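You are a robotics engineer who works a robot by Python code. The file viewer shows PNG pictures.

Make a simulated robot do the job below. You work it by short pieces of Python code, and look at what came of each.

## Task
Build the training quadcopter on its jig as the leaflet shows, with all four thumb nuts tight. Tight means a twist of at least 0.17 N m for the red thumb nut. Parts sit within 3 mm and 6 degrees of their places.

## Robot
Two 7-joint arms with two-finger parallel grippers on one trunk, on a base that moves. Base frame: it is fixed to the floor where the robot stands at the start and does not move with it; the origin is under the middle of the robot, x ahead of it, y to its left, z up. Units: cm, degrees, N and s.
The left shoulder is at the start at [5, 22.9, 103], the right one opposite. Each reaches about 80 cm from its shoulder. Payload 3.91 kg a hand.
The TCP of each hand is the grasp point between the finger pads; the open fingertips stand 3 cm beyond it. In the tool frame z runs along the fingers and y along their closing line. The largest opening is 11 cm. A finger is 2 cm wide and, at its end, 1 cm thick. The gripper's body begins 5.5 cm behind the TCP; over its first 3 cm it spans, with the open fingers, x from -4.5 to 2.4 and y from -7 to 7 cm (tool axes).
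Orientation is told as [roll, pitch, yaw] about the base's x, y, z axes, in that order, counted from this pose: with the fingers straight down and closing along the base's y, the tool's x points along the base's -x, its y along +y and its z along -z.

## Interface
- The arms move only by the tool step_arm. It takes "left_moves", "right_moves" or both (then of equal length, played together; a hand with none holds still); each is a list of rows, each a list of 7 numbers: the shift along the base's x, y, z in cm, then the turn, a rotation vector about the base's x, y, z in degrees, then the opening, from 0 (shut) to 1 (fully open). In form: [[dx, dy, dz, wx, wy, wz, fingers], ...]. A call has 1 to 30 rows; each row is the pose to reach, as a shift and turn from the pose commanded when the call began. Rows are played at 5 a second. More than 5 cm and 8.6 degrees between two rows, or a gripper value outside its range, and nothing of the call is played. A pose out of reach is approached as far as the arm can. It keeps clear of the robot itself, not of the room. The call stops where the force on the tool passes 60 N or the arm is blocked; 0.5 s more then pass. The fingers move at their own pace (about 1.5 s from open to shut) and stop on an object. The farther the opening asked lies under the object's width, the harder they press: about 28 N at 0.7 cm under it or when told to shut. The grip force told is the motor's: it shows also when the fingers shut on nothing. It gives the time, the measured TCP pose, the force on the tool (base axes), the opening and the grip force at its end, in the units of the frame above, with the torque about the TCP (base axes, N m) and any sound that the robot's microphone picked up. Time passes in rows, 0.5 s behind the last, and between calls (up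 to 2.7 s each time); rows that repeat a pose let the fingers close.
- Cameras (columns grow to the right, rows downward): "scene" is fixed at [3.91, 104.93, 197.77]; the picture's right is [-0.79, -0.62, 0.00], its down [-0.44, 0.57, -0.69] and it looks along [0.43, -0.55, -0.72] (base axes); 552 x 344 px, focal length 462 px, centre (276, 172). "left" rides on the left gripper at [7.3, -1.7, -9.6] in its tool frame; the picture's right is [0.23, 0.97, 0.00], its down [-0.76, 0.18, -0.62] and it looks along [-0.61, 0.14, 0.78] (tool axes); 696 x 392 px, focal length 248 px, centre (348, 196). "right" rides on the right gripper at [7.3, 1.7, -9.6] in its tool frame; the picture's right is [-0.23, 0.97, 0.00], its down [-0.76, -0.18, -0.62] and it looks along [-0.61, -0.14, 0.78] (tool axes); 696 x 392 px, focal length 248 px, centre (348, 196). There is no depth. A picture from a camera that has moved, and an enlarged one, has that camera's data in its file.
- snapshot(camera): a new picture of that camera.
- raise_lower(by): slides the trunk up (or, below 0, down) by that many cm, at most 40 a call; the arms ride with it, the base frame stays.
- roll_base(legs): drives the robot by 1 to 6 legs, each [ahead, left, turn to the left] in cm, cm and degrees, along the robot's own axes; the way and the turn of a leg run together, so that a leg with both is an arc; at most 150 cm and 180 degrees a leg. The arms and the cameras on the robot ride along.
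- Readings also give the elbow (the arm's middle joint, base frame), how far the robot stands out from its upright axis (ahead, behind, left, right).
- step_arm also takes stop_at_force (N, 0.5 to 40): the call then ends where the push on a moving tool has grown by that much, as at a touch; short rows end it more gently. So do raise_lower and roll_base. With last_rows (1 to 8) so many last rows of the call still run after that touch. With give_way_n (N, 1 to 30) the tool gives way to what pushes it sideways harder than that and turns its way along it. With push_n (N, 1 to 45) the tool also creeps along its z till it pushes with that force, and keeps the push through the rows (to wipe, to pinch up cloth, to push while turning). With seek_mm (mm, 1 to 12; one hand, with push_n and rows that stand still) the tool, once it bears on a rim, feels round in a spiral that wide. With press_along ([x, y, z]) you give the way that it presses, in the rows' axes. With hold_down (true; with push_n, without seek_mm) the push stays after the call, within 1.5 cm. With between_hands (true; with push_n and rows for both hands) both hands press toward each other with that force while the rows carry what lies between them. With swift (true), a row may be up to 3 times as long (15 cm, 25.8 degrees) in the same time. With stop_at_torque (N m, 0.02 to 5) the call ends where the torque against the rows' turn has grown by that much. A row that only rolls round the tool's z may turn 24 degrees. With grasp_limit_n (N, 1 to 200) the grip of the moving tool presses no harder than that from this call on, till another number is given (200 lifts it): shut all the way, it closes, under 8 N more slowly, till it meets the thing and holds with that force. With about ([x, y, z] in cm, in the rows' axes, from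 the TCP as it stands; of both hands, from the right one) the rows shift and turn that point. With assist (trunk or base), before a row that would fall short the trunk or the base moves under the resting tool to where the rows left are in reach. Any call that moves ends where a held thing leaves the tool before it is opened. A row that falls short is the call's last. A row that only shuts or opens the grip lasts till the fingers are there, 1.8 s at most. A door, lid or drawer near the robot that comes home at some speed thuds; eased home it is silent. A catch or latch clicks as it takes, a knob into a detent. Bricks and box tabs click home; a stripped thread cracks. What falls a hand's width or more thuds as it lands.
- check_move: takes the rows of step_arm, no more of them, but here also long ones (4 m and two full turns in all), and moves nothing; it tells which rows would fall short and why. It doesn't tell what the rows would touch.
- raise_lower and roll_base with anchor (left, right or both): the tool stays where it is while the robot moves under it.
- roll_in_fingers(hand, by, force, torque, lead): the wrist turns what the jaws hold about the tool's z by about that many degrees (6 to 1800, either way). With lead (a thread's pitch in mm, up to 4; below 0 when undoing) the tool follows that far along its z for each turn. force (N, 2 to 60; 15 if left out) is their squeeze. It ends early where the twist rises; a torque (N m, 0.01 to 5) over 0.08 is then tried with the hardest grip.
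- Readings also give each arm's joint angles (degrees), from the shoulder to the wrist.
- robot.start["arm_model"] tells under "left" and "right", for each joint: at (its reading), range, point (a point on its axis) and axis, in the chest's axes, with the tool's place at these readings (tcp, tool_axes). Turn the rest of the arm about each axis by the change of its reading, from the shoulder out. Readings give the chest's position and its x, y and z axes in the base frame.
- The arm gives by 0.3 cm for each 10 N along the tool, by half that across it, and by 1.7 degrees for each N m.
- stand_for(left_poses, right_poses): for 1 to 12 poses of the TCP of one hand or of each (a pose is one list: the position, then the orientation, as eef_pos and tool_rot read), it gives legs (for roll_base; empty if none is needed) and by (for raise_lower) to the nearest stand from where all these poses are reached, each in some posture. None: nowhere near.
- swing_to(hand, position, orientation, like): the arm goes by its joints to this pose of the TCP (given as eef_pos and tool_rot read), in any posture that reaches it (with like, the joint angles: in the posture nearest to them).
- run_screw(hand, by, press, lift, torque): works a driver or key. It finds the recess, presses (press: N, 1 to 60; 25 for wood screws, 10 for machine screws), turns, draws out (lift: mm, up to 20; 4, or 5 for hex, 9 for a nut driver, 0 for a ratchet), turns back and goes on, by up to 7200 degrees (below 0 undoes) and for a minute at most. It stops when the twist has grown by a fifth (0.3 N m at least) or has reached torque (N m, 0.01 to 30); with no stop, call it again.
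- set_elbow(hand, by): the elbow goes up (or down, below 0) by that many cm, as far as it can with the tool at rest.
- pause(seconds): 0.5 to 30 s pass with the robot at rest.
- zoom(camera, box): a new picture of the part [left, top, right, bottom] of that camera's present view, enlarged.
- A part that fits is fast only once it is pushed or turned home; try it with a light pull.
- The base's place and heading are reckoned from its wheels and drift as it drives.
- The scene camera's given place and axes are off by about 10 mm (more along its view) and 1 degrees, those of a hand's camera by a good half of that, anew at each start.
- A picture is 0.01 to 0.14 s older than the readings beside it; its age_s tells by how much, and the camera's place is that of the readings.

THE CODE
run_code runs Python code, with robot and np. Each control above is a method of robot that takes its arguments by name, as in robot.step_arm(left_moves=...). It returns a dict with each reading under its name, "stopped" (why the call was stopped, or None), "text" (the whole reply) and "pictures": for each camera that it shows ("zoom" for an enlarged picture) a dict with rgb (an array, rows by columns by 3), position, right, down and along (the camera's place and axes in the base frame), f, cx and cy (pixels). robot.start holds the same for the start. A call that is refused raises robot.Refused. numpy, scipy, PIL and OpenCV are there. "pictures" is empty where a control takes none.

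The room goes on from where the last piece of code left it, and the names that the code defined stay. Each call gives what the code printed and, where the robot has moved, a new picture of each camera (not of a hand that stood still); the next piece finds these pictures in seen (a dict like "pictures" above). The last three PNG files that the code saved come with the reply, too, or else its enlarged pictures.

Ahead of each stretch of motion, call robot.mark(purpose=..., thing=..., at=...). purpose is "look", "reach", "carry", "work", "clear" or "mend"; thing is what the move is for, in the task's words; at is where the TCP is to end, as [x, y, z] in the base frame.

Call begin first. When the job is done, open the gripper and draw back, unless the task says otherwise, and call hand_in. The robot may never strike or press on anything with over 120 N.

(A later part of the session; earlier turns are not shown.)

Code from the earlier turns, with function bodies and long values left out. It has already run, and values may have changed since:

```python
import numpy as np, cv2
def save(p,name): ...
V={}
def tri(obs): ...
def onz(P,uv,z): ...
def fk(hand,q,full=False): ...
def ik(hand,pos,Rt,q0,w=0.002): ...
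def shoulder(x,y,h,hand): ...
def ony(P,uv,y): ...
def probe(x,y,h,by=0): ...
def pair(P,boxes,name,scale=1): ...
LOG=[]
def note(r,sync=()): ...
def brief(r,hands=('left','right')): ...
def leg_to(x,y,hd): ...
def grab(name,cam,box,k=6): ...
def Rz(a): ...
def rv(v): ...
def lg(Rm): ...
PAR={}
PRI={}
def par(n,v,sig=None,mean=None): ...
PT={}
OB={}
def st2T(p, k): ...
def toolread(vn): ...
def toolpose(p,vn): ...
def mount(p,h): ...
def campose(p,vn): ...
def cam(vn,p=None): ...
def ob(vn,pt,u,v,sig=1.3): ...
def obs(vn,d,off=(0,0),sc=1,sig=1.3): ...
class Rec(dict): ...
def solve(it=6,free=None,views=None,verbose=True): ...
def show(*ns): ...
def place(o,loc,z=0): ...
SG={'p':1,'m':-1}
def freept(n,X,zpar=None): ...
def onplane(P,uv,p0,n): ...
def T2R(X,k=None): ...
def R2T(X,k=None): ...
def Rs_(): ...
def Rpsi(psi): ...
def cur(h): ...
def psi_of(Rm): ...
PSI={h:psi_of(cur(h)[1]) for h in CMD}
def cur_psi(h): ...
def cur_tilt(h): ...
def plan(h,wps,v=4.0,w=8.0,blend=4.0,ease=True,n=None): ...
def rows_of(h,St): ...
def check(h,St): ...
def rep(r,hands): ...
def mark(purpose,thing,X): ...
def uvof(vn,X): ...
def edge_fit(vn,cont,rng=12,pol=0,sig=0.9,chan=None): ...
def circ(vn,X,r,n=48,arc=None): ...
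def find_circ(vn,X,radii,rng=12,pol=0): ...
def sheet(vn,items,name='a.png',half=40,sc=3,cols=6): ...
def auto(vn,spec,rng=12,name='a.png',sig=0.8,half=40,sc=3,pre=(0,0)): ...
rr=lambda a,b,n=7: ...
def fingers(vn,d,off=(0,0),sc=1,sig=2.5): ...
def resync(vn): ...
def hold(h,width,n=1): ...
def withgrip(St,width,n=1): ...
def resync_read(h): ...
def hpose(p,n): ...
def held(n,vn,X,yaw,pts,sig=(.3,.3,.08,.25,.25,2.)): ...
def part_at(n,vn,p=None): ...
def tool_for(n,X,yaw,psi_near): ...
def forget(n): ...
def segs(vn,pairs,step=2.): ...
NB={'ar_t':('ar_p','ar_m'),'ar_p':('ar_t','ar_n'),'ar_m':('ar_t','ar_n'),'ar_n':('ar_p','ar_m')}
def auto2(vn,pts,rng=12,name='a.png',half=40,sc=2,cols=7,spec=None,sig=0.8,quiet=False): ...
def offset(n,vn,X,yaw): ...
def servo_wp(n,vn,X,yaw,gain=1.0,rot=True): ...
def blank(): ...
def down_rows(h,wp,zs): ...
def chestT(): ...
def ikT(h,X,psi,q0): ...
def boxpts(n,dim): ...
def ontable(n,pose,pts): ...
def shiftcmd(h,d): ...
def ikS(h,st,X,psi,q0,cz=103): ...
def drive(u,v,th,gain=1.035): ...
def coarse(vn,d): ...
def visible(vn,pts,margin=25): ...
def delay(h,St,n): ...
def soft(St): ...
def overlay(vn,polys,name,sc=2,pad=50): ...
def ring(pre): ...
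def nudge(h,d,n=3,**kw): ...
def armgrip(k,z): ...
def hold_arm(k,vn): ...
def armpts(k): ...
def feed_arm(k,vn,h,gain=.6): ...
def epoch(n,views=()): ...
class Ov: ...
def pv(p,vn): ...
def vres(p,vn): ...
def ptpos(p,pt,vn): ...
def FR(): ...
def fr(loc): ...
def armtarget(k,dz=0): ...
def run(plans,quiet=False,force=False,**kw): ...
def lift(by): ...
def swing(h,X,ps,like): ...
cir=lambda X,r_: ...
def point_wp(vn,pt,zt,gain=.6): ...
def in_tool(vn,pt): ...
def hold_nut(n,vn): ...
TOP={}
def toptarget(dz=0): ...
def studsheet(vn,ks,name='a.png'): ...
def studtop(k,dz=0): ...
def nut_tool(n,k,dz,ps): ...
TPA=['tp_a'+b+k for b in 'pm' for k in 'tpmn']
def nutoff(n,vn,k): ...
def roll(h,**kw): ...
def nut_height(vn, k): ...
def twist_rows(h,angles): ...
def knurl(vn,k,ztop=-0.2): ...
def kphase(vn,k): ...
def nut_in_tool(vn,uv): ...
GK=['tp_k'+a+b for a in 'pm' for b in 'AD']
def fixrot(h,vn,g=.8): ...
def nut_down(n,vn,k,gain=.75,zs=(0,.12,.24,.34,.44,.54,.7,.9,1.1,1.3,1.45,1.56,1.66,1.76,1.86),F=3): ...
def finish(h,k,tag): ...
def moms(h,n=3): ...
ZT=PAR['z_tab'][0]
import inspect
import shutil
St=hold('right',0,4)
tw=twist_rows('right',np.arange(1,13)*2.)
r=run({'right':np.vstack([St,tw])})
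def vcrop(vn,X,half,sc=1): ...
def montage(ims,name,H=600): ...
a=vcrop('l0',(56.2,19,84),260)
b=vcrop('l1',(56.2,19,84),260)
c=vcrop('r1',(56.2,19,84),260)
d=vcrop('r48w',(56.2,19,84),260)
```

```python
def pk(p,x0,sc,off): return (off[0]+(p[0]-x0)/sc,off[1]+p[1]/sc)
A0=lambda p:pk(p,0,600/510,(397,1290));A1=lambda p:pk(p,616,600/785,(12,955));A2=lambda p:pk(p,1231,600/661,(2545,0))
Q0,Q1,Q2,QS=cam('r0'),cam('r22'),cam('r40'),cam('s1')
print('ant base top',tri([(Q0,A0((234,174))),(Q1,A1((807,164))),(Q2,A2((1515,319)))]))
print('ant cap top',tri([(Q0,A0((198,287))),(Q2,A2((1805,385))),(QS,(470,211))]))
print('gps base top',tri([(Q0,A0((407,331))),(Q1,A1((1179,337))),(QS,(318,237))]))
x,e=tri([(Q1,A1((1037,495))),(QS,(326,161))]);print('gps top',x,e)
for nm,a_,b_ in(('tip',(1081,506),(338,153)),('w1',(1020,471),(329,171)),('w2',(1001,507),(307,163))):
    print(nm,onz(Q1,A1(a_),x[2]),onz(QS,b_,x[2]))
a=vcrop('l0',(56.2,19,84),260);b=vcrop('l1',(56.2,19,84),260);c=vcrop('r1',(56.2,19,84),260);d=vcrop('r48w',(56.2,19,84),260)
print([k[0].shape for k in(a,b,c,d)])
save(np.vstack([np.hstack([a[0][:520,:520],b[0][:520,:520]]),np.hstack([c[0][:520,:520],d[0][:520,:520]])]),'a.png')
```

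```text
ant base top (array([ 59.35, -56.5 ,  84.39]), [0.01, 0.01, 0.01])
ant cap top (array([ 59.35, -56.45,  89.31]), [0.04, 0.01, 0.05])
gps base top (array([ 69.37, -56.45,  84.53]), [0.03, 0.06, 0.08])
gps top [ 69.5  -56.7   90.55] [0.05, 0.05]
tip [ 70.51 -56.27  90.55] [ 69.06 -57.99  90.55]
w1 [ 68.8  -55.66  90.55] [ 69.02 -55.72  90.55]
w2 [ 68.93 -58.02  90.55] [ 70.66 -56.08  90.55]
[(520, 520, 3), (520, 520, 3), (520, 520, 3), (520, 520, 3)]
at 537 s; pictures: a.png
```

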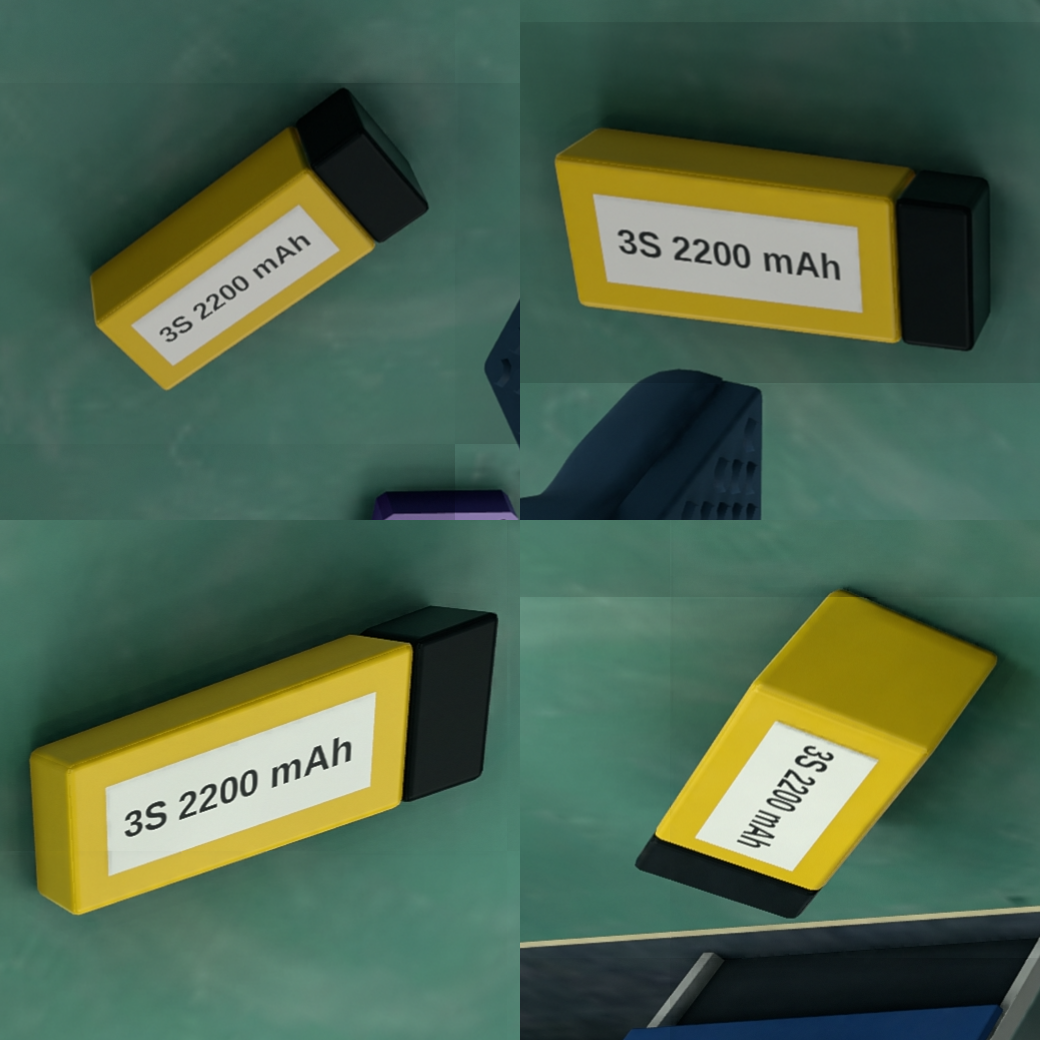

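```python
par('batd',[4.7,1.7,2.8]);par('batl',[-3.9,2.4,1.0])
BAT={}
for a in 'pm':
    for b in 'pm':
        BAT[f'l{a}{b}']=lambda p,a=a,b=b:(p['batl'][1] if a=='p' else p['batl'][0],SG[b]*p['batl'][2],p['batd'][2])
        BAT[f't{a}{b}']=lambda p,a=a,b=b:(SG[a]*p['batd'][0],SG[b]*p['batd'][1],p['batd'][2])
        BAT[f'b{a}{b}']=lambda p,a=a,b=b:(SG[a]*p['batd'][0],SG[b]*p['batd'][1],0)
ontable('bat',[56.2,19,130],BAT)
L4=['bat_lmp','bat_lmm','bat_lpp','bat_lpm']
for k,(n1,n2) in {'lmp':('lmm','lpp'),'lmm':('lmp','lpm'),'lpp':('lpm','lmp'),'lpm':('lpp','lmm')}.items(): NB['bat_'+k]=['bat_'+n1,'bat_'+n2]
obs('l0',dict(zip(L4,[(132,325),(173,365),(300,205),(340,250)])),(2107,278))
obs('l1',dict(zip(L4,[(593,194),(607,282),(858,227),(863,312)])),(1300-520,339))
obs('r1',dict(zip(L4,[(106,787),(108,875),(376,692),(371,783)])),(2695,30-520))
obs('l1',{'bat_tmp':(555,157),'bat_tmm':(580,306),'bat_bmp':(598,127)},(1300-520,339),sig=3)
obs('r1',{'bat_tmm':(77,916),'bat_bmp':(30,753),'bat_bmm':(38,892)},(2695,30-520),sig=3)
obs('l0',{'bat_tmm':(166,391),'bat_tmp':(96,323)},(2107,278),sig=3)
PRI['batd']=(np.array([4.7,1.7,2.8]),np.array([.01,1,1]))
solve(4,free=['bat','batd','batl'],views=['l0','l1','r1'])
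for vn in('l0','l1','r1'): auto2(vn,L4,rng=6,name=None)
solve(4,free=['bat','batd','batl'],views=['l0','l1','r1'])
print(PAR['bat'],PAR['batd'],PAR['batl'])
def bl(X): return Rz(-PAR['bat'][2])@(X-np.r_[PAR['bat'][:2],ZT])
print('black top',tri([(cam('l1'),(1300-520+973,339+350)),(cam('r1'),(2695+481,30-520+776)),(cam('l0'),(2107+429,278+208))]))
for nm,uvs in {'black top +-':[(973,350),(481,776),(429,208)],'yellow top +-':[(901,343),(402,805),(376,245)]}.items():
    x,e=tri([(cam('l1'),(780+uvs[0][0],339+uvs[0][1])),(cam('r1'),(2695+uvs[1][0],-490+uvs[1][1])),(cam('l0'),(2107+uvs[2][0],278+uvs[2][1]))]);print(nm,bl(x),e)
print('black bottom ++',bl(onz(cam('l0'),(2107+345,278+87),ZT)),bl(onz(cam('l1'),(780+990,339+177),ZT)),bl(onz(cam('r1'),(2695+432,-490+605),ZT)))
print([ (k,PAR[k]) for k in PAR if 'tray' in k or k.startswith('tp') or k.startswith('top')])
```

```text
bat_lmp r0.00 s12 [-1.3,0.4] | bat_lmm r0.00 s12 [-0.2,1.4] | bat_lpp r0.00 s12 [-1.0,0.3] | bat_lpm r0.00 s12 [-0.1,1.4]
bat_lmp r0.00 s13 [-0.4,-0.2] | bat_lmm r0.00 s13 [-0.1,1.8] | bat_lpp r0.00 s12 [-0.0,-0.0] | bat_lpm r0.00 s13 [0.1,1.9]
bat_lmp r0.00 s13 [-0.4,-0.4] | bat_lmm r0.00 s12 [-0.2,1.1] | bat_lpp r0.00 s13 [-0.5,-0.2] | bat_lpm r0.00 s13 [-0.6,1.4]
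[ 55.96  18.84 129.64] [4.7  1.69 2.83] [-3.94  2.08  1.01]
black top (array([54.27, 23.51, 84.67]), [0.03, 0.01, 0.03])
black top +- [ 4.67 -1.67  2.64] [0.03, 0.01, 0.03]
yellow top +- [ 2.91 -1.71  2.64] [0.03, 0.02, 0.05]
black bottom ++ [4.65 1.6  0.  ] [4.7  1.72 0.  ] [4.65 1.71 0.  ]
[('tray', array([ 5.08,  2.1 ,  1.11, -0.  ])), ('top', array([99.59, 37.97, -3.33])), ('tp', array([68.61, -8.38,  0.04]))]
at 537 s; pictures: none, as the robot has not moved
```

```python
am=robot.start['arm_model']
for h in am: print(h,[j['range'] for j in am[h]['joints']] if 'joints' in am[h] else am[h])
qr=LOG[-1]['right_joint angles'];ql=LOG[-1]['left_joint angles']
def chain(h,q,items):
    for nm,X,ps in items:
        q,e,el=ikT(h,X,ps,q);print(h,nm,ps,np.round(q,0),e,el.round(0))
    return q
chain('right',qr,[('mid',(72,-35,101),-130),('gps',(69.4,-56.5,91),-60),('ant',(59.35,-56.5,90),-60),('prop4',(64.8,-49.4,86),-90),('prop1',(63.8,-35,86),-90),('mmshaft',(57.3,-19.7,96.5),-135),('antpin',(61.8,-8.4,98),-180),('mpshaft',(57.3,2.9,96.5),-135),('gpspin',(75.4,-8.4,100),-130),('ppshaft',(79.9,2.9,96.5),-135),('pmshaft',(79.9,-19.7,96.5),-135)])
chain('left',ql,[('mp',(63.6,-3.4,94.5),0),('mid',(60,8,101),-30),('bat',(56,18.8,92),-50),('bat',(56,18.8,86.4),-50),('tray',(68.6,-8.4,95.3),-180)])
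```

```text
left {'at': [-14.51, 138.79, 45.0, 105.15, 140.93, -94.21, 43.52], 'range': [[-66.0, 170.0], [-23.0, 147.0], [-147.0, 147.0], [2.0, 144.0], [-164.0, 164.0], [-115.0, 115.0], [-172.0, 172.0]], 'point': [[5.0, 16.46, 0.0], [5.0, 22.9, 0.0], [6.75, 29.03, 6.77], [12.44, 42.26, 23.13], [20.18, 36.67, 25.39], [34.95, 22.68, 26.89], [34.96, 22.68, 21.39]], 'axis': [[0.0, -1.0, 0.0], [0.9681, 0.0, -0.2505], [-0.1884, -0.6588, -0.7283], [0.5678, 0.532, -0.6281], [-0.7242, 0.6856, -0.0739], [-0.6875, -0.7262, -0.0006], [-0.0008, -0.0001, 1.0]], 'slides': [False, False, False, False, False, False, False], 'tcp': [34.97, 22.68, 7.89], 'tool_axes': [[-1.0, -0.0015, -0.0008], [-0.0015, 1.0, 0.0001], [0.0008, 0.0001, -1.0]]}
right {'at': [127.6, 24.8, -83.62, 80.95, -56.95, 115.16, -114.18], 'range': [[-66.0, 170.0], [-23.0, 147.0], [-147.0, 147.0], [2.0, 144.0], [-164.0, 164.0], [-115.0, 115.0], [-172.0, 172.0]], 'point': [[5.0, -16.46, 0.0], [5.0, -22.9, 0.0], [11.69, -26.8, 5.15], [27.82, -34.1, 17.86], [32.73, -27.29, 22.92], [40.33, -10.47, 31.6], [40.33, -10.46, 26.1]], 'axis': [[0.0, -1.0, 0.0], [0.6102, 0.0, -0.7923], [0.7192, -0.4195, 0.5539], [-0.6433, -0.1008, 0.7589], [0.3724, 0.8249, 0.4253], [-0.9115, 0.4112, 0.0005], [-0.0004, 0.0003, -1.0]], 'slides': [False, False, False, False, False, False, False], 'tcp': [40.32, -10.46, 12.6], 'tool_axes': [[-1.0, 0.0019, 0.0004], [0.0019, 1.0, 0.0003], [-0.0004, 0.0003, -1.0]]}
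right mid -130 [ 91.  49. -73. 112. -82. 106.  13.] 0.0 [ 57. -60. 111.]
right gps -60 [ 81.  83. -81. 109. -91.  91. -94.] 0.0 [ 42. -68. 110.]
right ant -60 [ 80. 101. -84. 128. -91.  86. -94.] 0.0 [ 32. -68. 111.]
right prop4 -90 [ 77.  83. -86. 125. -97.  83. -48.] 0.0 [ 41. -68. 109.]
right prop1 -90 [  77.   59.  -87.  132. -101.   88.  -17.] 0.0 [ 53. -63. 106.]
right mmshaft -135 [ 96.  25. -83. 133. -79.  94.  63.] 0.0 [ 65. -49. 113.]
right antpin -180 [100.   5. -86. 108. -79.  92. 103.] 0.0 [ 67. -38. 116.]
right mpshaft -135 [ 99. -18. -86.  91. -82.  91.  63.] 0.0 [ 65. -26. 115.]
right gpspin -130 [ 99.   2. -85.  79. -82.  97.  27.] 0.0 [ 67. -37. 115.]
right ppshaft -135 [ 97. -22. -90.  42. -84.  92.  18.] 1.12 [ 64. -24. 114.]
right pmshaft -135 [ 97.  20. -90.  85. -83.  93.  20.] 0.0 [ 66. -46. 114.]
left mp 0 [102.  40. -95. 129.  99. -86.  89.] 0.0 [ 61.  27. 115.]
left mid -30 [108.  66. -85. 138. 111. -99.  45.] 0.0 [ 50.  36. 115.]
left bat -50 [ 97.  98. -94. 143.  93. -93.  -4.] 0.96 [ 35.  40. 110.]
left bat -50 [  89.   97. -102.  143.   80.  -82.   -3.] 0.57 [ 35.  40. 110.]
left tray -180 [ 96.  29. -88. 114.  96. -92. -94.] 0.0 [ 65.  21. 113.]
at 537 s; pictures: none, as the robot has not moved
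```

```python
IR=[('gps',(69.4,-56.5,91),-60,[81,83,-81,109,-91,91,-94]),('ant',(59.35,-56.5,90),-60,[80,101,-84,128,-91,86,-94]),('prop1',(63.8,-35,86),-90,[77,59,-87,132,-101,88,-17]),('mm',(57.3,-19.7,96.5),-135,[96,25,-83,133,-79,94,63]),('mp',(57.3,2.9,96.5),-135,[99,-18,-86,91,-82,91,63]),('pp',(79.9,2.9,97.5),-135,[97,-15,-90,50,-84,92,18])]
IL=[('bat',(56,18.8,88),-50,[89,97,-102,140,80,-82,-3]),('tray',(68.6,-8.4,95.3),-180,[96,29,-88,114,96,-92,-94])]
for st in [(29.3,-14,8),(28,-12,8),(28,-13,10),(29,-11,6),(28.5,-10,4),(28,-9,0),(29,-13,12)]:
    print(st,' '.join(f'{nm}:J2 {q[1]:.0f} J4 {q[3]:.0f} e{e}' for h,I in(('right',IR),('left',IL)) for nm,X,ps,q0 in I for q,e,el in [ikS(h,st,X,ps,q0,110.1)]))
```

```text
(29.3, -14, 8) gps:J2 95 J4 111 e0.0 ant:J2 114 J4 129 e0.0 prop1:J2 71 J4 135 e0.0 mm:J2 35 J4 137 e0.0 mp:J2 -8 J4 95 e0.0 pp:J2 -12 J4 45 e0.0 bat:J2 78 J4 135 e0.0 tray:J2 16 J4 101 e0.0
(28, -12, 8) gps:J2 94 J4 105 e0.0 ant:J2 112 J4 124 e0.0 prop1:J2 74 J4 133 e0.0 mm:J2 41 J4 137 e0.0 mp:J2 -3 J4 99 e0.0 pp:J2 -9 J4 47 e0.0 bat:J2 73 J4 134 e0.0 tray:J2 12 J4 96 e0.0
(28, -13, 10) gps:J2 97 J4 108 e0.0 ant:J2 116 J4 126 e0.0 prop1:J2 76 J4 134 e0.0 mm:J2 41 J4 137 e0.0 mp:J2 -3 J4 98 e0.0 pp:J2 -8 J4 47 e0.0 bat:J2 71 J4 132 e0.0 tray:J2 11 J4 95 e0.0
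(29, -11, 6) gps:J2 92 J4 105 e0.0 ant:J2 111 J4 123 e0.0 prop1:J2 74 J4 133 e0.0 mm:J2 40 J4 138 e0.0 mp:J2 -4 J4 100 e0.0 pp:J2 -9 J4 50 e0.0 bat:J2 76 J4 138 e0.0 tray:J2 14 J4 99 e0.0
(28.5, -10, 4) gps:J2 88 J4 101 e0.0 ant:J2 107 J4 120 e0.0 prop1:J2 72 J4 130 e0.0 mm:J2 41 J4 137 e0.0 mp:J2 -4 J4 100 e0.0 pp:J2 -11 J4 47 e0.0 bat:J2 76 J4 139 e0.0 tray:J2 14 J4 99 e0.0
(28, -9, 0) gps:J2 81 J4 96 e0.0 ant:J2 99 J4 115 e0.0 prop1:J2 67 J4 126 e0.0 mm:J2 38 J4 134 e0.0 mp:J2 -6 J4 99 e0.0 pp:J2 -17 J4 40 e0.0 bat:J2 80 J4 142 e0.0 tray:J2 17 J4 100 e0.0
(29, -13, 12) gps:J2 102 J4 111 e0.0 ant:J2 121 J4 128 e0.0 prop1:J2 80 J4 138 e0.0 mm:J2 42 J4 141 e0.0 mp:J2 -2 J4 101 e0.0 pp:J2 -3 J4 55 e0.0 bat:J2 69 J4 132 e0.0 tray:J2 10 J4 96 e0.0
at 537 s; pictures: none, as the robot has not moved
```

```python
mark('clear','thumb nut',cur('right')[0]+[0,0,5])
run({'right':hold('right',3.4,1)},quiet=True)
p,_=cur('right');ps0=cur_psi('right');print(ps0)
if ps0>0: PSI['right']-=360;ps0=cur_psi('right')
XG=np.array([69.42,-56.55,95.2])
Sr=plan('right',[(p+[0,0,5.5],ps0,3.6),([XG[0],XG[1]+3,99],-112,5.6),(XG,-110,5.6)],v=4,blend=3)
X=nut_tool('nutA','mp',.5,45);p,_=cur('left')
Sl=plan('left',[([p[0]+1,p[1]-3,99.5],22),([X[0],X[1],100.2],45),(X,45)],v=3.5,blend=4)
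print(len(Sr),len(Sl));print(check('right',Sr),check('left',Sl))
assert 'every row' in check('right',Sr) and 'every row' in check('left',Sl)
mark('carry','thumb nut',X)
run({'right':soft(Sr),'left':soft(Sl)})
epoch('g')
grab('l38','left',[130,0,600,260]);grab('r50','right',[100,0,600,260])
save(V['l38']['rgb'][::2,::2],'a.png');save(V['r50']['rgb'][::2,::2],'b.png')
```

```text
-197.25816053930407
15 19
every row is in reach every row is in reach
t=542.0 stopped=None chest z 110.11
 right: T [ 69.52 -56.61  95.12] psi -110.2 dpos [ 0.1  -0.06 -0.08] drot [ 0.   -0.13 -0.16] F [-0.34  0.62  0.4 ] M [0.02 0.03 0.  ] w 5.59 g 0.0
   q [84.5, 81.9, -76.7, 108.5, -88.4, 98.1, -43.8] elbow [ 41.83 -67.61 110.16]
 left: T [63.45 -3.63 96.59] psi 44.7 dpos [-0.03 -0.14  0.02] drot [-0.14 -0.28 -0.26] F [-0.42  0.33 -0.2 ] M [-0.04 -0.02  0.  ] w 2.04 g 27.7
   q [91.8, 38.6, -80.3, 128.6, 97.7, -97.4, 136.0] elbow [ 62.13  25.94 111.37]
   left joints allow a turn about the tool's z of : [310.0, -40.0]
   right joints allow a turn about the tool's z of : [210.0, -120.0]
at 542 s; pictures: scene, right, left, a.png, b.png
```

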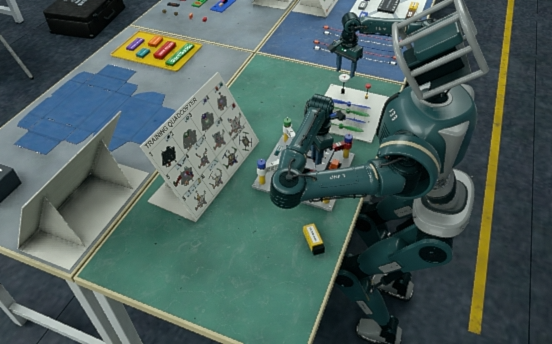

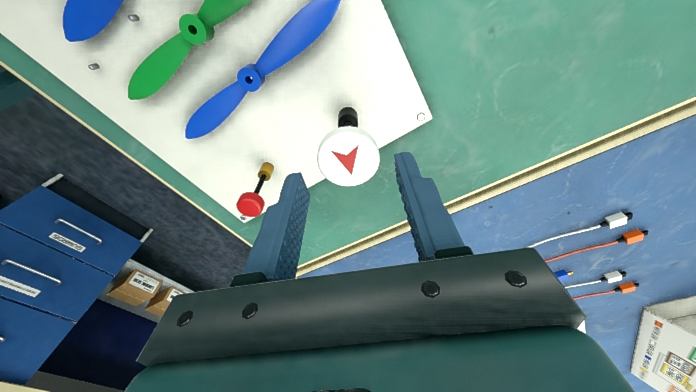

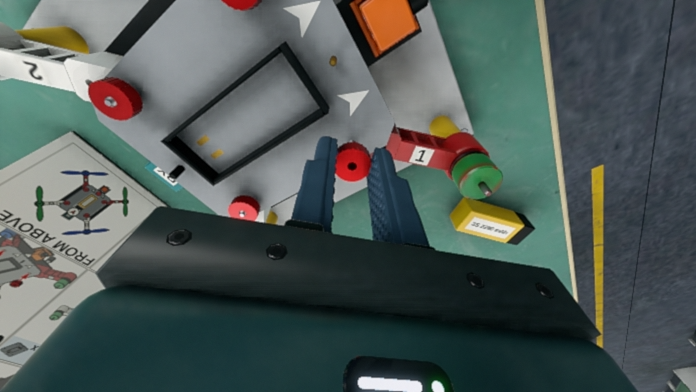

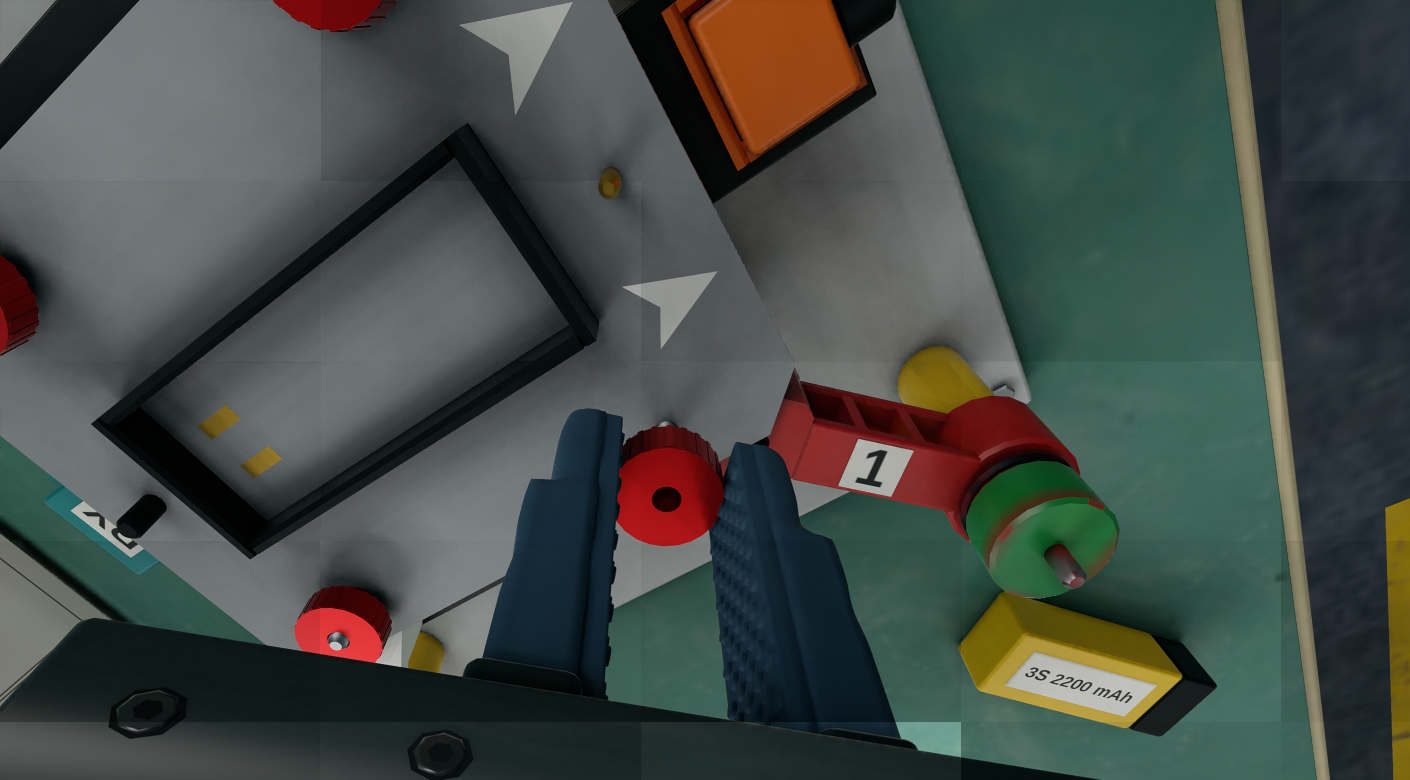

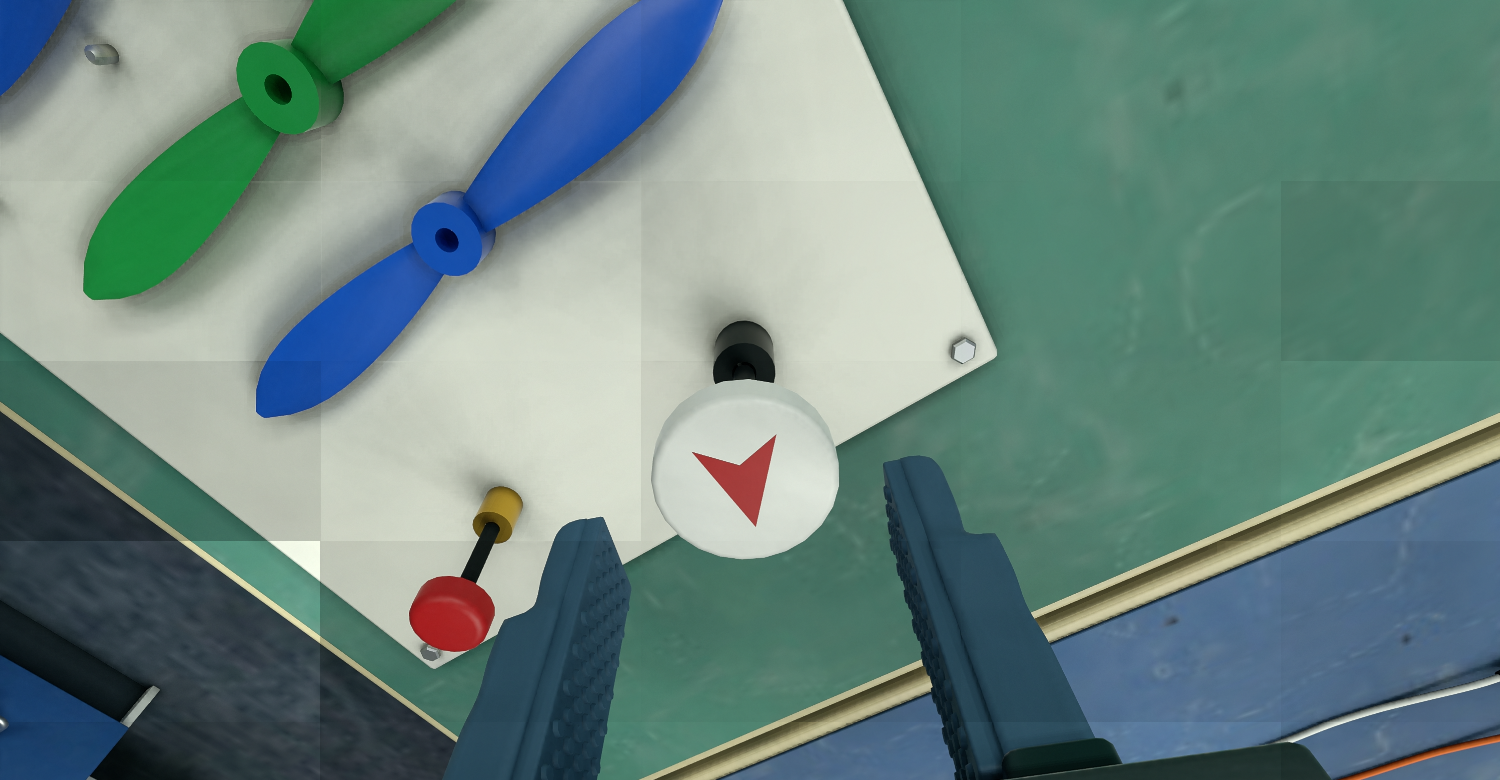

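```python
auto2('l38',['T:nutA_c']+GK+TPA+['tp_n','stud_pp'],rng=22,name='a.png',half=45,sc=2,cols=5)
solve(3);nutoff('nutA','l38','mp');print(PAR['df_g'],hpose(PAR,'nutA')[0])
overlay('l38',[cir(studtop('mp',-1.6),.25),cir(studtop('mp',-1.6),.3),cir(studtop('mp',0),.15)],'b.png',3,90)
```

```text
T:nutA_c r0.29 s13 [-0.3,0.7] | tp_kpA r0.00 s8 [-5.0,11.7] | tp_kpD r0.00 s8 [-5.0,11.5] | tp_kmA r0.00 s8 [-4.9,11.8] | tp_kmD r0.00 s8 [-4.9,11.5] | tp_apt r0.00 s12 [-1.1,17.3] | tp_app r0.00 s12 [-1.7,16.9] | tp_apm r0.00 s12 [-1.4,16.7] | tp_apn r0.00 s12 [-1.7,16.7] | tp_amt outside | tp_amp r0.00 s12 [0.2,17.9] | tp_amm r0.00 s12 [0.9,17.9] | tp_amn r0.00 s12 [0.1,17.6] | tp_n r0.10 s5 [-0.4,18.6] | stud_pp r0.15 s17 [-9.2,11.8]
r44 13 rms 0.42 []
r45 13 rms 0.27 []
l38 14 rms 0.36 []
nutA bottom minus stud tip [-0.09 -0.21  0.42] tool tilt [-0.14 -0.24] tool-cmd [-0.08 -0.2  -0.08]
[ 0.02 -0.01 -0.19] [-0.13 -0.02  2.17]
at 542 s; pictures: a.png, b.png
```

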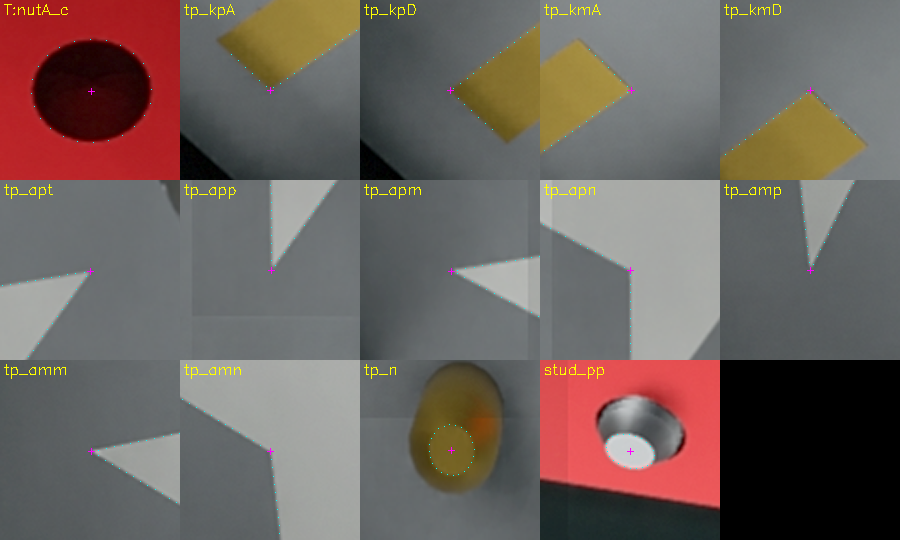

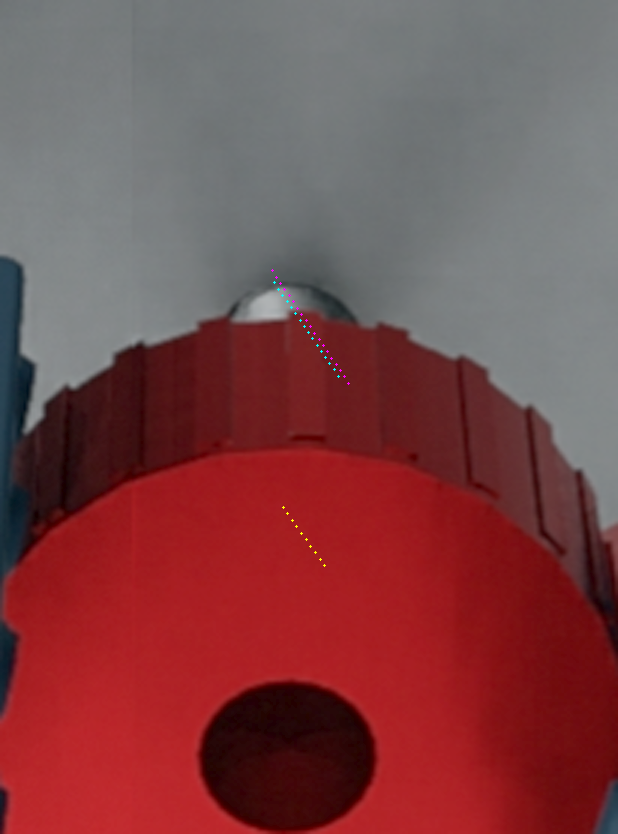

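```python
import types
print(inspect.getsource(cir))
mine={'a','b','c','d','x','e','p','X','A0','A1','A2','Q0','Q1','Q2','QS','L4','BAT','IR','IL','am','P','pk','bl','chain','montage','vcrop','k','nm','out','Q','H','W','uv','st','h','n','t','Rt','pc','dd','pl','wp','r','tw','St','Sr','Sl','ps','ps0','XG','f','vn','n1','n2','a_','b_','uvs','qr','ql','P45'}
def gl(code):
    s=set(code.co_names)
    for cc in code.co_consts:
        if isinstance(cc,types.CodeType): s|=gl(cc)
    return s
for name,fn in list(globals().items()):
    if isinstance(fn,types.FunctionType) and fn.__globals__ is globals():
        u=gl(fn.__code__)&mine
        if u: print(name,u)
for D_ in (PT,TOP):
    for name,fn in D_.items():
        if isinstance(fn,types.FunctionType):
            u=gl(fn.__code__)&mine
            if u: print(name,u)
```

```text
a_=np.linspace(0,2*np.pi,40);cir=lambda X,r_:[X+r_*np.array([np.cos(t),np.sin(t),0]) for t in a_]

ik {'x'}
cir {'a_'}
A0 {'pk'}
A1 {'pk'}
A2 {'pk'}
at 542 s; pictures: none, as the robot has not moved
```

```python
def cir(X,r_): return [np.asarray(X,float)+r_*np.array([np.cos(t),np.sin(t),0]) for t in np.linspace(0,2*np.pi,40)]
overlay('l38',[cir(studtop('mp',-1.6),.25),cir(studtop('mp',-1.6),.3),cir(studtop('mp',0),.15)],'b.png',3,60)
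r=nut_down('nutA','l38','mp',gain=.8)
grab('l39','left',[295,110,410,215]);cam('l39')
shutil.copy('b.png','a.png');nut_height('l39','mp');print(in_tool('l39','stud_mp'))
```

```text
t=544.1 stopped=stopped in row 8 (left hand): the force on the tool changed by as much as was asked; the commanded pose now lies on the row's line, as far along as the tool got chest z 110.1
 left: T [63.49 -3.53 96.04] psi 44.8 dpos [0. 0. 0.] drot [0. 0. 0.] F [-0.76 -0.09  0.8 ] M [0.02 0.   0.  ] w 2.04 g 27.0
   q [91.1, 39.0, -80.8, 128.9, 96.7, -97.1, 135.8] elbow [ 61.96  26.22 111.14]
   left joints allow a turn about the tool's z of : [300.0, -40.0]
   stopped in row 8 (left hand) : the force on the tool changed by as much as was asked; the commanded pose now lies on the row's line, as far along as the tool got
nut top minus stud tip -0.392 (home -0.2), sideways px 5.1
[-0.16  0.03  3.51]
at 544 s; pictures: scene, left, a.png, b.png
```

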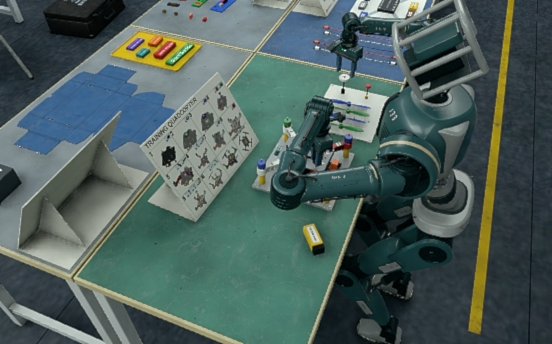

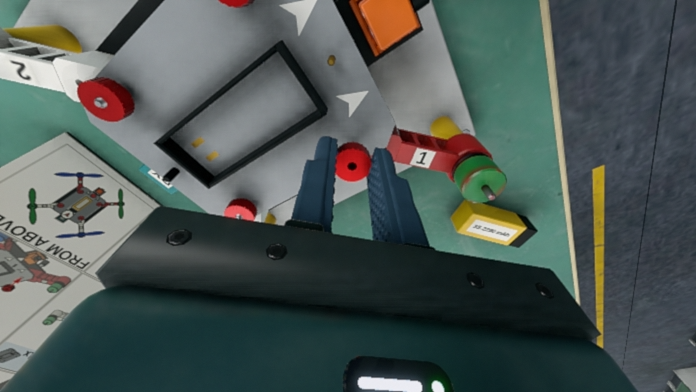

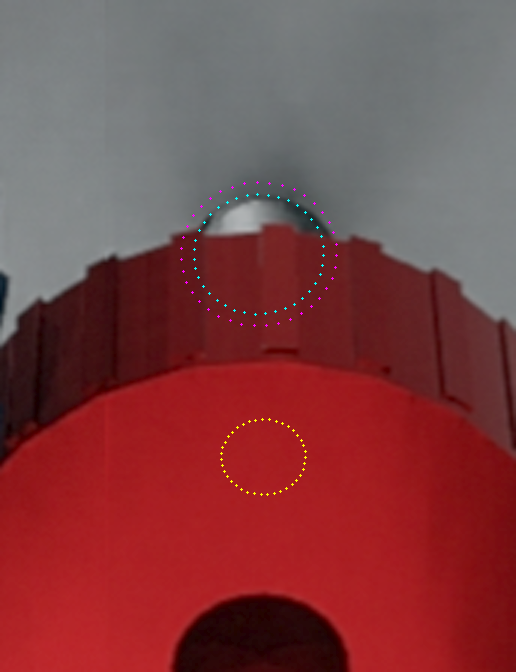

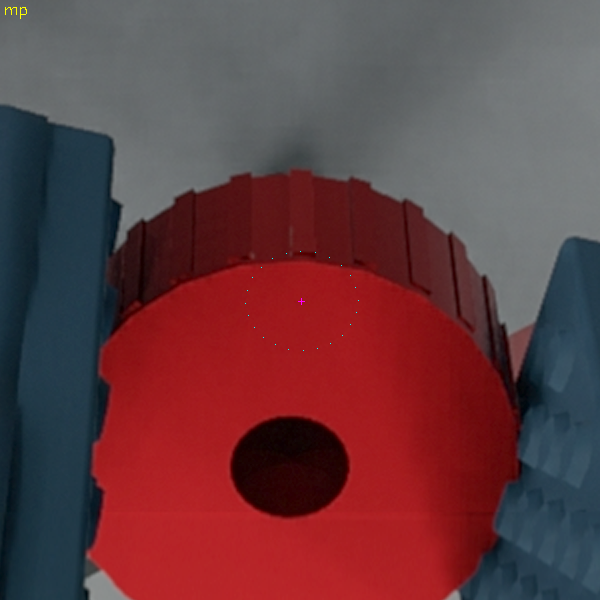

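```python
grab('l40','left',[130,0,600,260]);cam('l40');PAR['v_l40'][:]=PAR['v_l38']
auto2('l40',['T:nutA_c']+GK+TPA+['tp_n','stud_pp'],rng=22,name='a.png',half=45,sc=2,cols=5)
solve(3);nutoff('nutA','l40','mp');print(hpose(PAR,'nutA')[0],in_tool('l40','stud_mp'))
```

```text
T:nutA_c r0.29 s13 [-0.2,0.4] | tp_kpA r0.00 s8 [-0.9,-4.7] | tp_kpD r0.00 s8 [-0.6,-4.7] | tp_kmA r0.00 s8 [-1.0,-4.6] | tp_kmD r0.00 s8 [-0.6,-4.7] | tp_apt r0.00 s11 [-3.5,-5.5] | tp_app r0.00 s12 [-3.5,-5.0] | tp_apm r0.00 s12 [-3.8,-5.3] | tp_apn r0.00 s12 [-3.6,-5.1] | tp_amt outside | tp_amp r0.00 s12 [-3.8,-5.0] | tp_amm r0.00 s12 [-3.7,-4.8] | tp_amn r0.00 s12 [-3.9,-4.7] | tp_n r0.10 s6 [-4.2,-5.4] | stud_pp r0.15 s10 [16.2,-14.6]
r45 13 rms 0.26 []
l38 14 rms 0.63 []
l40 14 rms 3.69 [('stud_pp', [-17.4, 8.6])]
nutA bottom minus stud tip [-0.04 -0.05 -0.1 ] tool tilt [-0.03 -0.27] tool-cmd [-0.07 -0.05 -0.06]
[-0.13 -0.02  2.17] [-0.19  0.    3.47]
at 544 s; pictures: a.png
```

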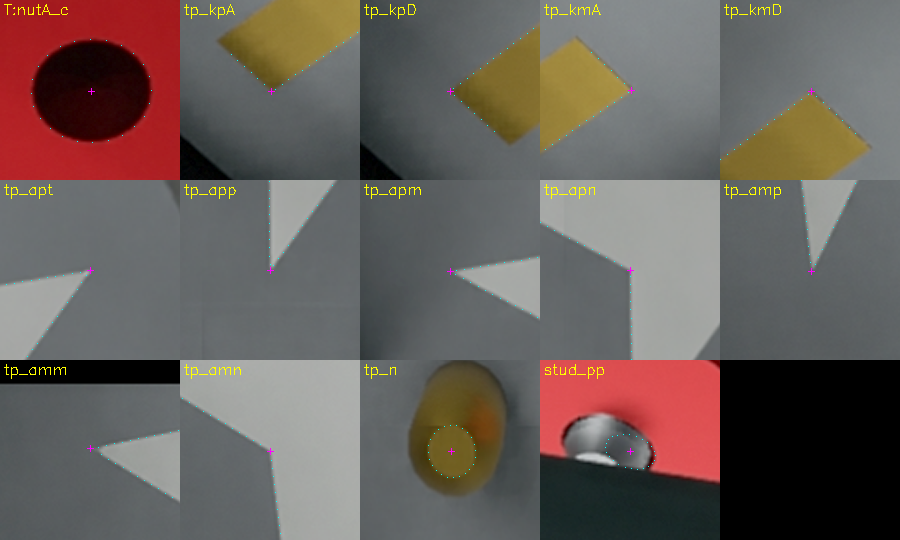

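```python
OB['l40'].pop('stud_pp');solve(3,verbose=0);d=nutoff('nutA','l40','mp')
resync('l40');shiftcmd('left',[.05,.05,0]);pc,_=cur('left')
# the arm trails its command by about (-0.08,-0.15) here
shiftcmd('left',[-d[0]*.8,-d[1]*.8,0]);pc,_=cur('left')
r=run({'left':down_rows('left',(pc,None,None,(0,0)),(0,.1,.2,.35,.55,.75,.92,1.05,1.15,1.25,1.35,1.45))},stop_at_force=4)
grab('l41','left',[295,110,410,215]);cam('l41');nut_height('l41','mp');print(in_tool('l41','stud_mp'))
```

```text
nutA bottom minus stud tip [-0.08 -0.07 -0.12] tool tilt [-0.12 -0.24] tool-cmd [-0.07 -0.04 -0.07]
t=545.5 stopped=stopped in row 5 (left hand): the force on the tool changed by as much as was asked; the commanded pose now lies on the row's line, as far along as the tool got chest z 110.1
 left: T [63.5  -3.55 96.02] psi 44.8 dpos [0. 0. 0.] drot [0. 0. 0.] F [ 0.3 -0.4  0.2] M [ 0.03 -0.04  0.  ] w 2.04 g 27.0
   q [91.2, 38.6, -80.9, 128.6, 96.9, -97.5, 135.9] elbow [ 62.1   26.08 111.09]
   left joints allow a turn about the tool's z of : [300.0, -40.0]
   stopped in row 5 (left hand) : the force on the tool changed by as much as was asked; the commanded pose now lies on the row's line, as far along as the tool got
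nut top minus stud tip -0.465 (home -0.2), sideways px 21.7
[-0.18 -0.02  3.48]
at 546 s; pictures: scene, b.png
```

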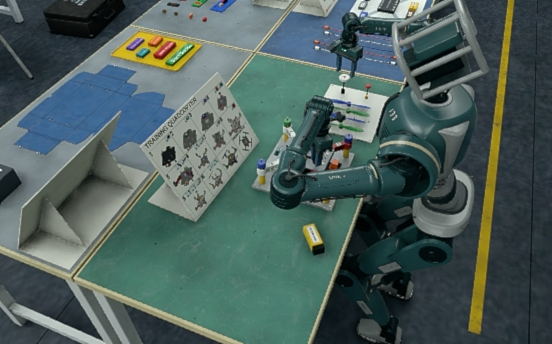

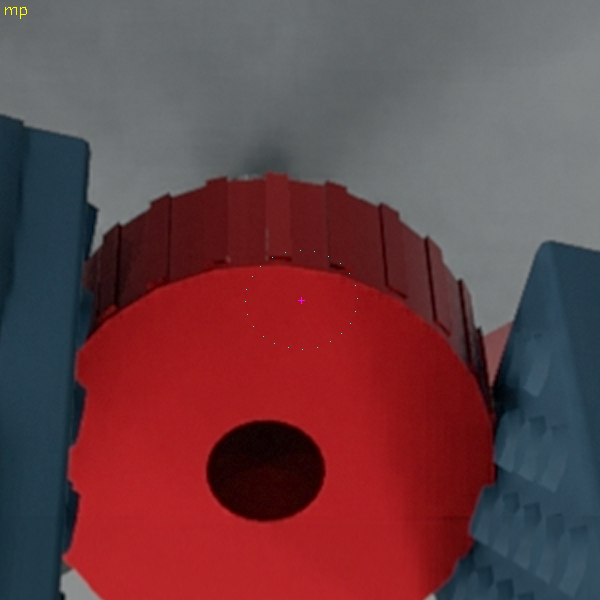

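```python
grab('l42','left',[60,0,600,260]);cam('l42');PAR['v_l42'][:]=PAR['v_l40']
auto2('l42',['T:nutA_c']+GK+TPA+['tp_n','stud_pm'],rng=22,name='a.png',half=45,sc=2,cols=5)
solve(3);nutoff('nutA','l42','mp');print(hpose(PAR,'nutA')[0],in_tool('l42','stud_mp'))
p,B=part_at('nutA','l42')
overlay('l42',[cir(p,1.1),cir(p-[0,0,1.4],1.1),cir(studtop('mp',-1.6),.3)],'b.png',3,40)
for r_ in LOG[-4:]: print(r_['t'],r_['left_eef_pos'],r_['left_wrist_force'],r_['left_moment'],r_['stopped'])
```

```text
T:nutA_c r0.29 s13 [-0.1,0.2] | tp_kpA r0.00 s8 [3.9,-1.3] | tp_kpD r0.00 s8 [3.9,-1.4] | tp_kmA r0.00 s8 [3.6,-1.2] | tp_kmD r0.00 s8 [4.0,-1.6] | tp_apt r0.00 s11 [4.5,-1.7] | tp_app r0.00 s12 [4.1,-1.2] | tp_apm r0.00 s11 [3.8,-1.6] | tp_apn r0.00 s12 [4.1,-1.4] | tp_amt outside | tp_amp r0.00 s12 [4.7,-2.1] | tp_amm r0.00 s12 [4.9,-2.2] | tp_amn r0.00 s12 [4.6,-2.2] | tp_n r0.10 s6 [4.6,-2.0] | stud_pm r0.15 s12 [4.9,-5.0]
l38 14 rms 0.38 []
l40 13 rms 0.20 []
l42 14 rms 0.19 []
nutA bottom minus stud tip [-0.05 -0.08 -0.13] tool tilt [ 0.39 -0.04] tool-cmd [-0.07 -0.04 -0.07]
[-0.13 -0.02  2.17] [-0.21 -0.    3.44]
537.6 [39.26, 53.3, 85.57] [-0.3, 0.1, -0.1] [0.0, 0.02, -0.02] None
542.0 [63.31, 14.96, 96.59] [-0.5, 0.2, -0.2] [-0.03, -0.03, 0.0] None
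544.1 [63.33, 15.09, 96.04] [-0.7, -0.3, 0.8] [0.02, 0.01, 0.0] stopped in row 8 (left hand): the force on the tool changed by as much as was asked; the commanded pose now lies on the row's line, as far along as the tool got
545.5 [63.36, 15.08, 96.02] [0.4, -0.3, 0.2] [0.04, -0.03, 0.0] stopped in row 5 (left hand): the force on the tool changed by as much as was asked; the commanded pose now lies on the row's line, as far along as the tool got
at 546 s; pictures: a.png, b.png
```

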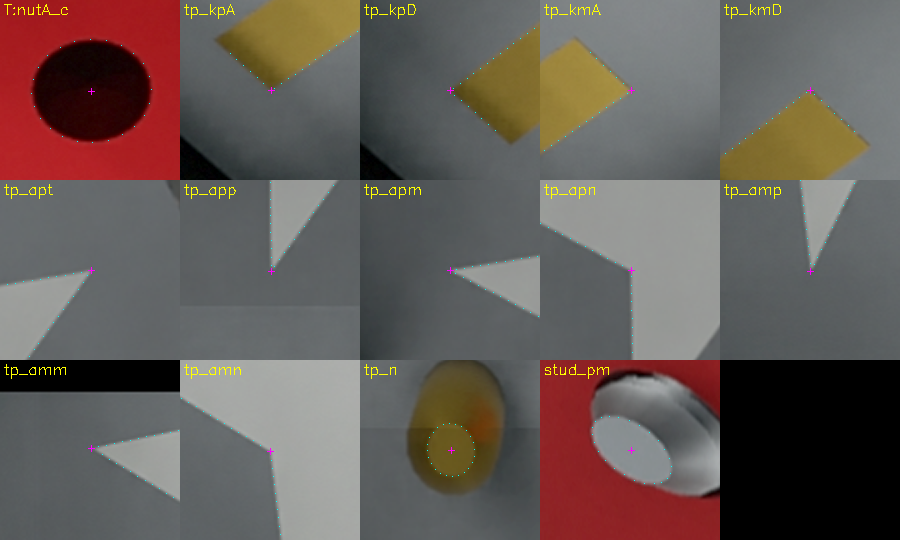

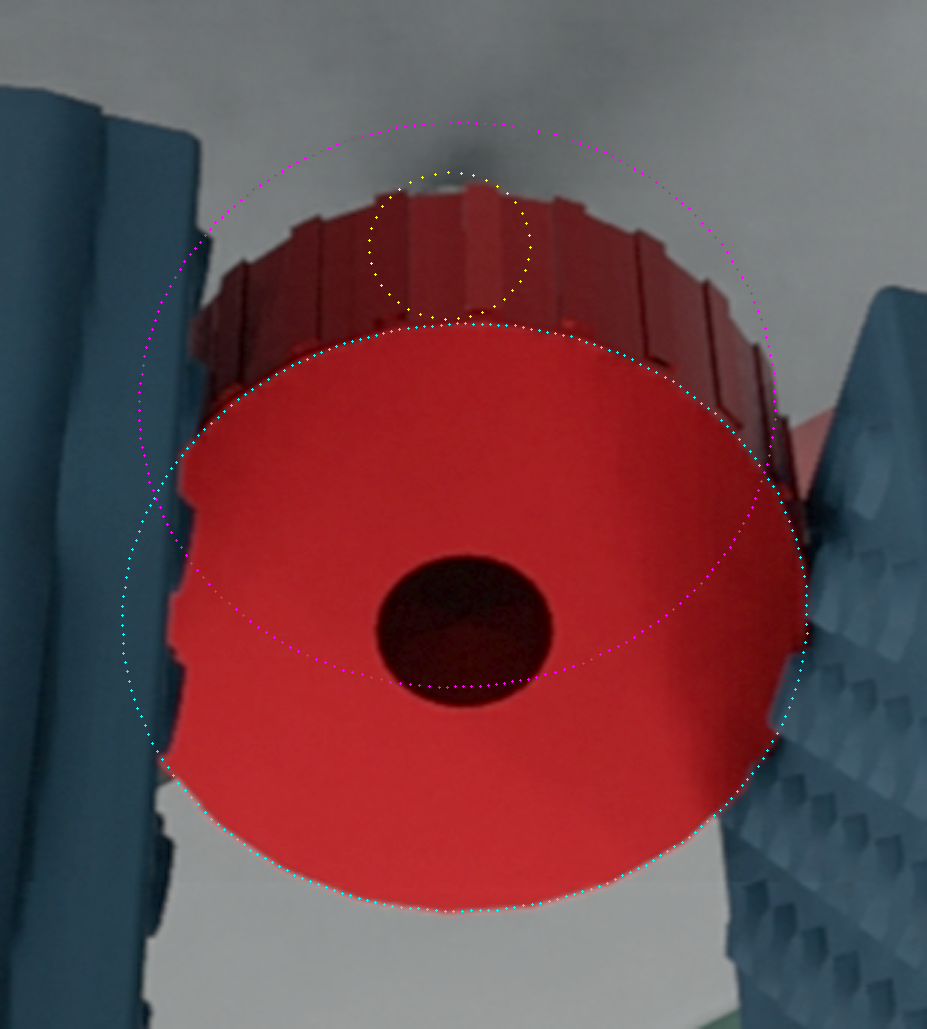

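```python
pc,_=cur('left')
r=run({'left':down_rows('left',(pc+[.07,.11,0],None,None,(0,0)),(0,.05,.15,.3,.5,.72,.92,1.05,1.15,1.25,1.35,1.45))},stop_at_force=5)
grab('l43','left',[295,110,410,215]);cam('l43');nut_height('l43','mp');print(in_tool('l43','stud_mp'))
```

```text
t=548.4 stopped=stopped in row 12 (left hand): the force on the tool changed by as much as was asked; the commanded pose now lies on the row's line, as far along as the tool got chest z 110.1
 left: T [63.47 -3.36 94.84] psi 44.9 dpos [0. 0. 0.] drot [0. 0. 0.] F [0.64 0.75 1.5 ] M [-0.01 -0.04 -0.01] w 2.04 g 27.7
   q [89.5, 39.5, -81.7, 129.0, 95.0, -96.2, 135.2] elbow [ 61.71  26.39 110.23]
   left joints allow a turn about the tool's z of : [300.0, -40.0]
   stopped in row 12 (left hand) : the force on the tool changed by as much as was asked; the commanded pose now lies on the row's line, as far along as the tool got
nut top minus stud tip 0.274 (home -0.2), sideways px 4.0
[-0.02 -0.08  2.26]
at 548 s; pictures: scene, left, b.png
```

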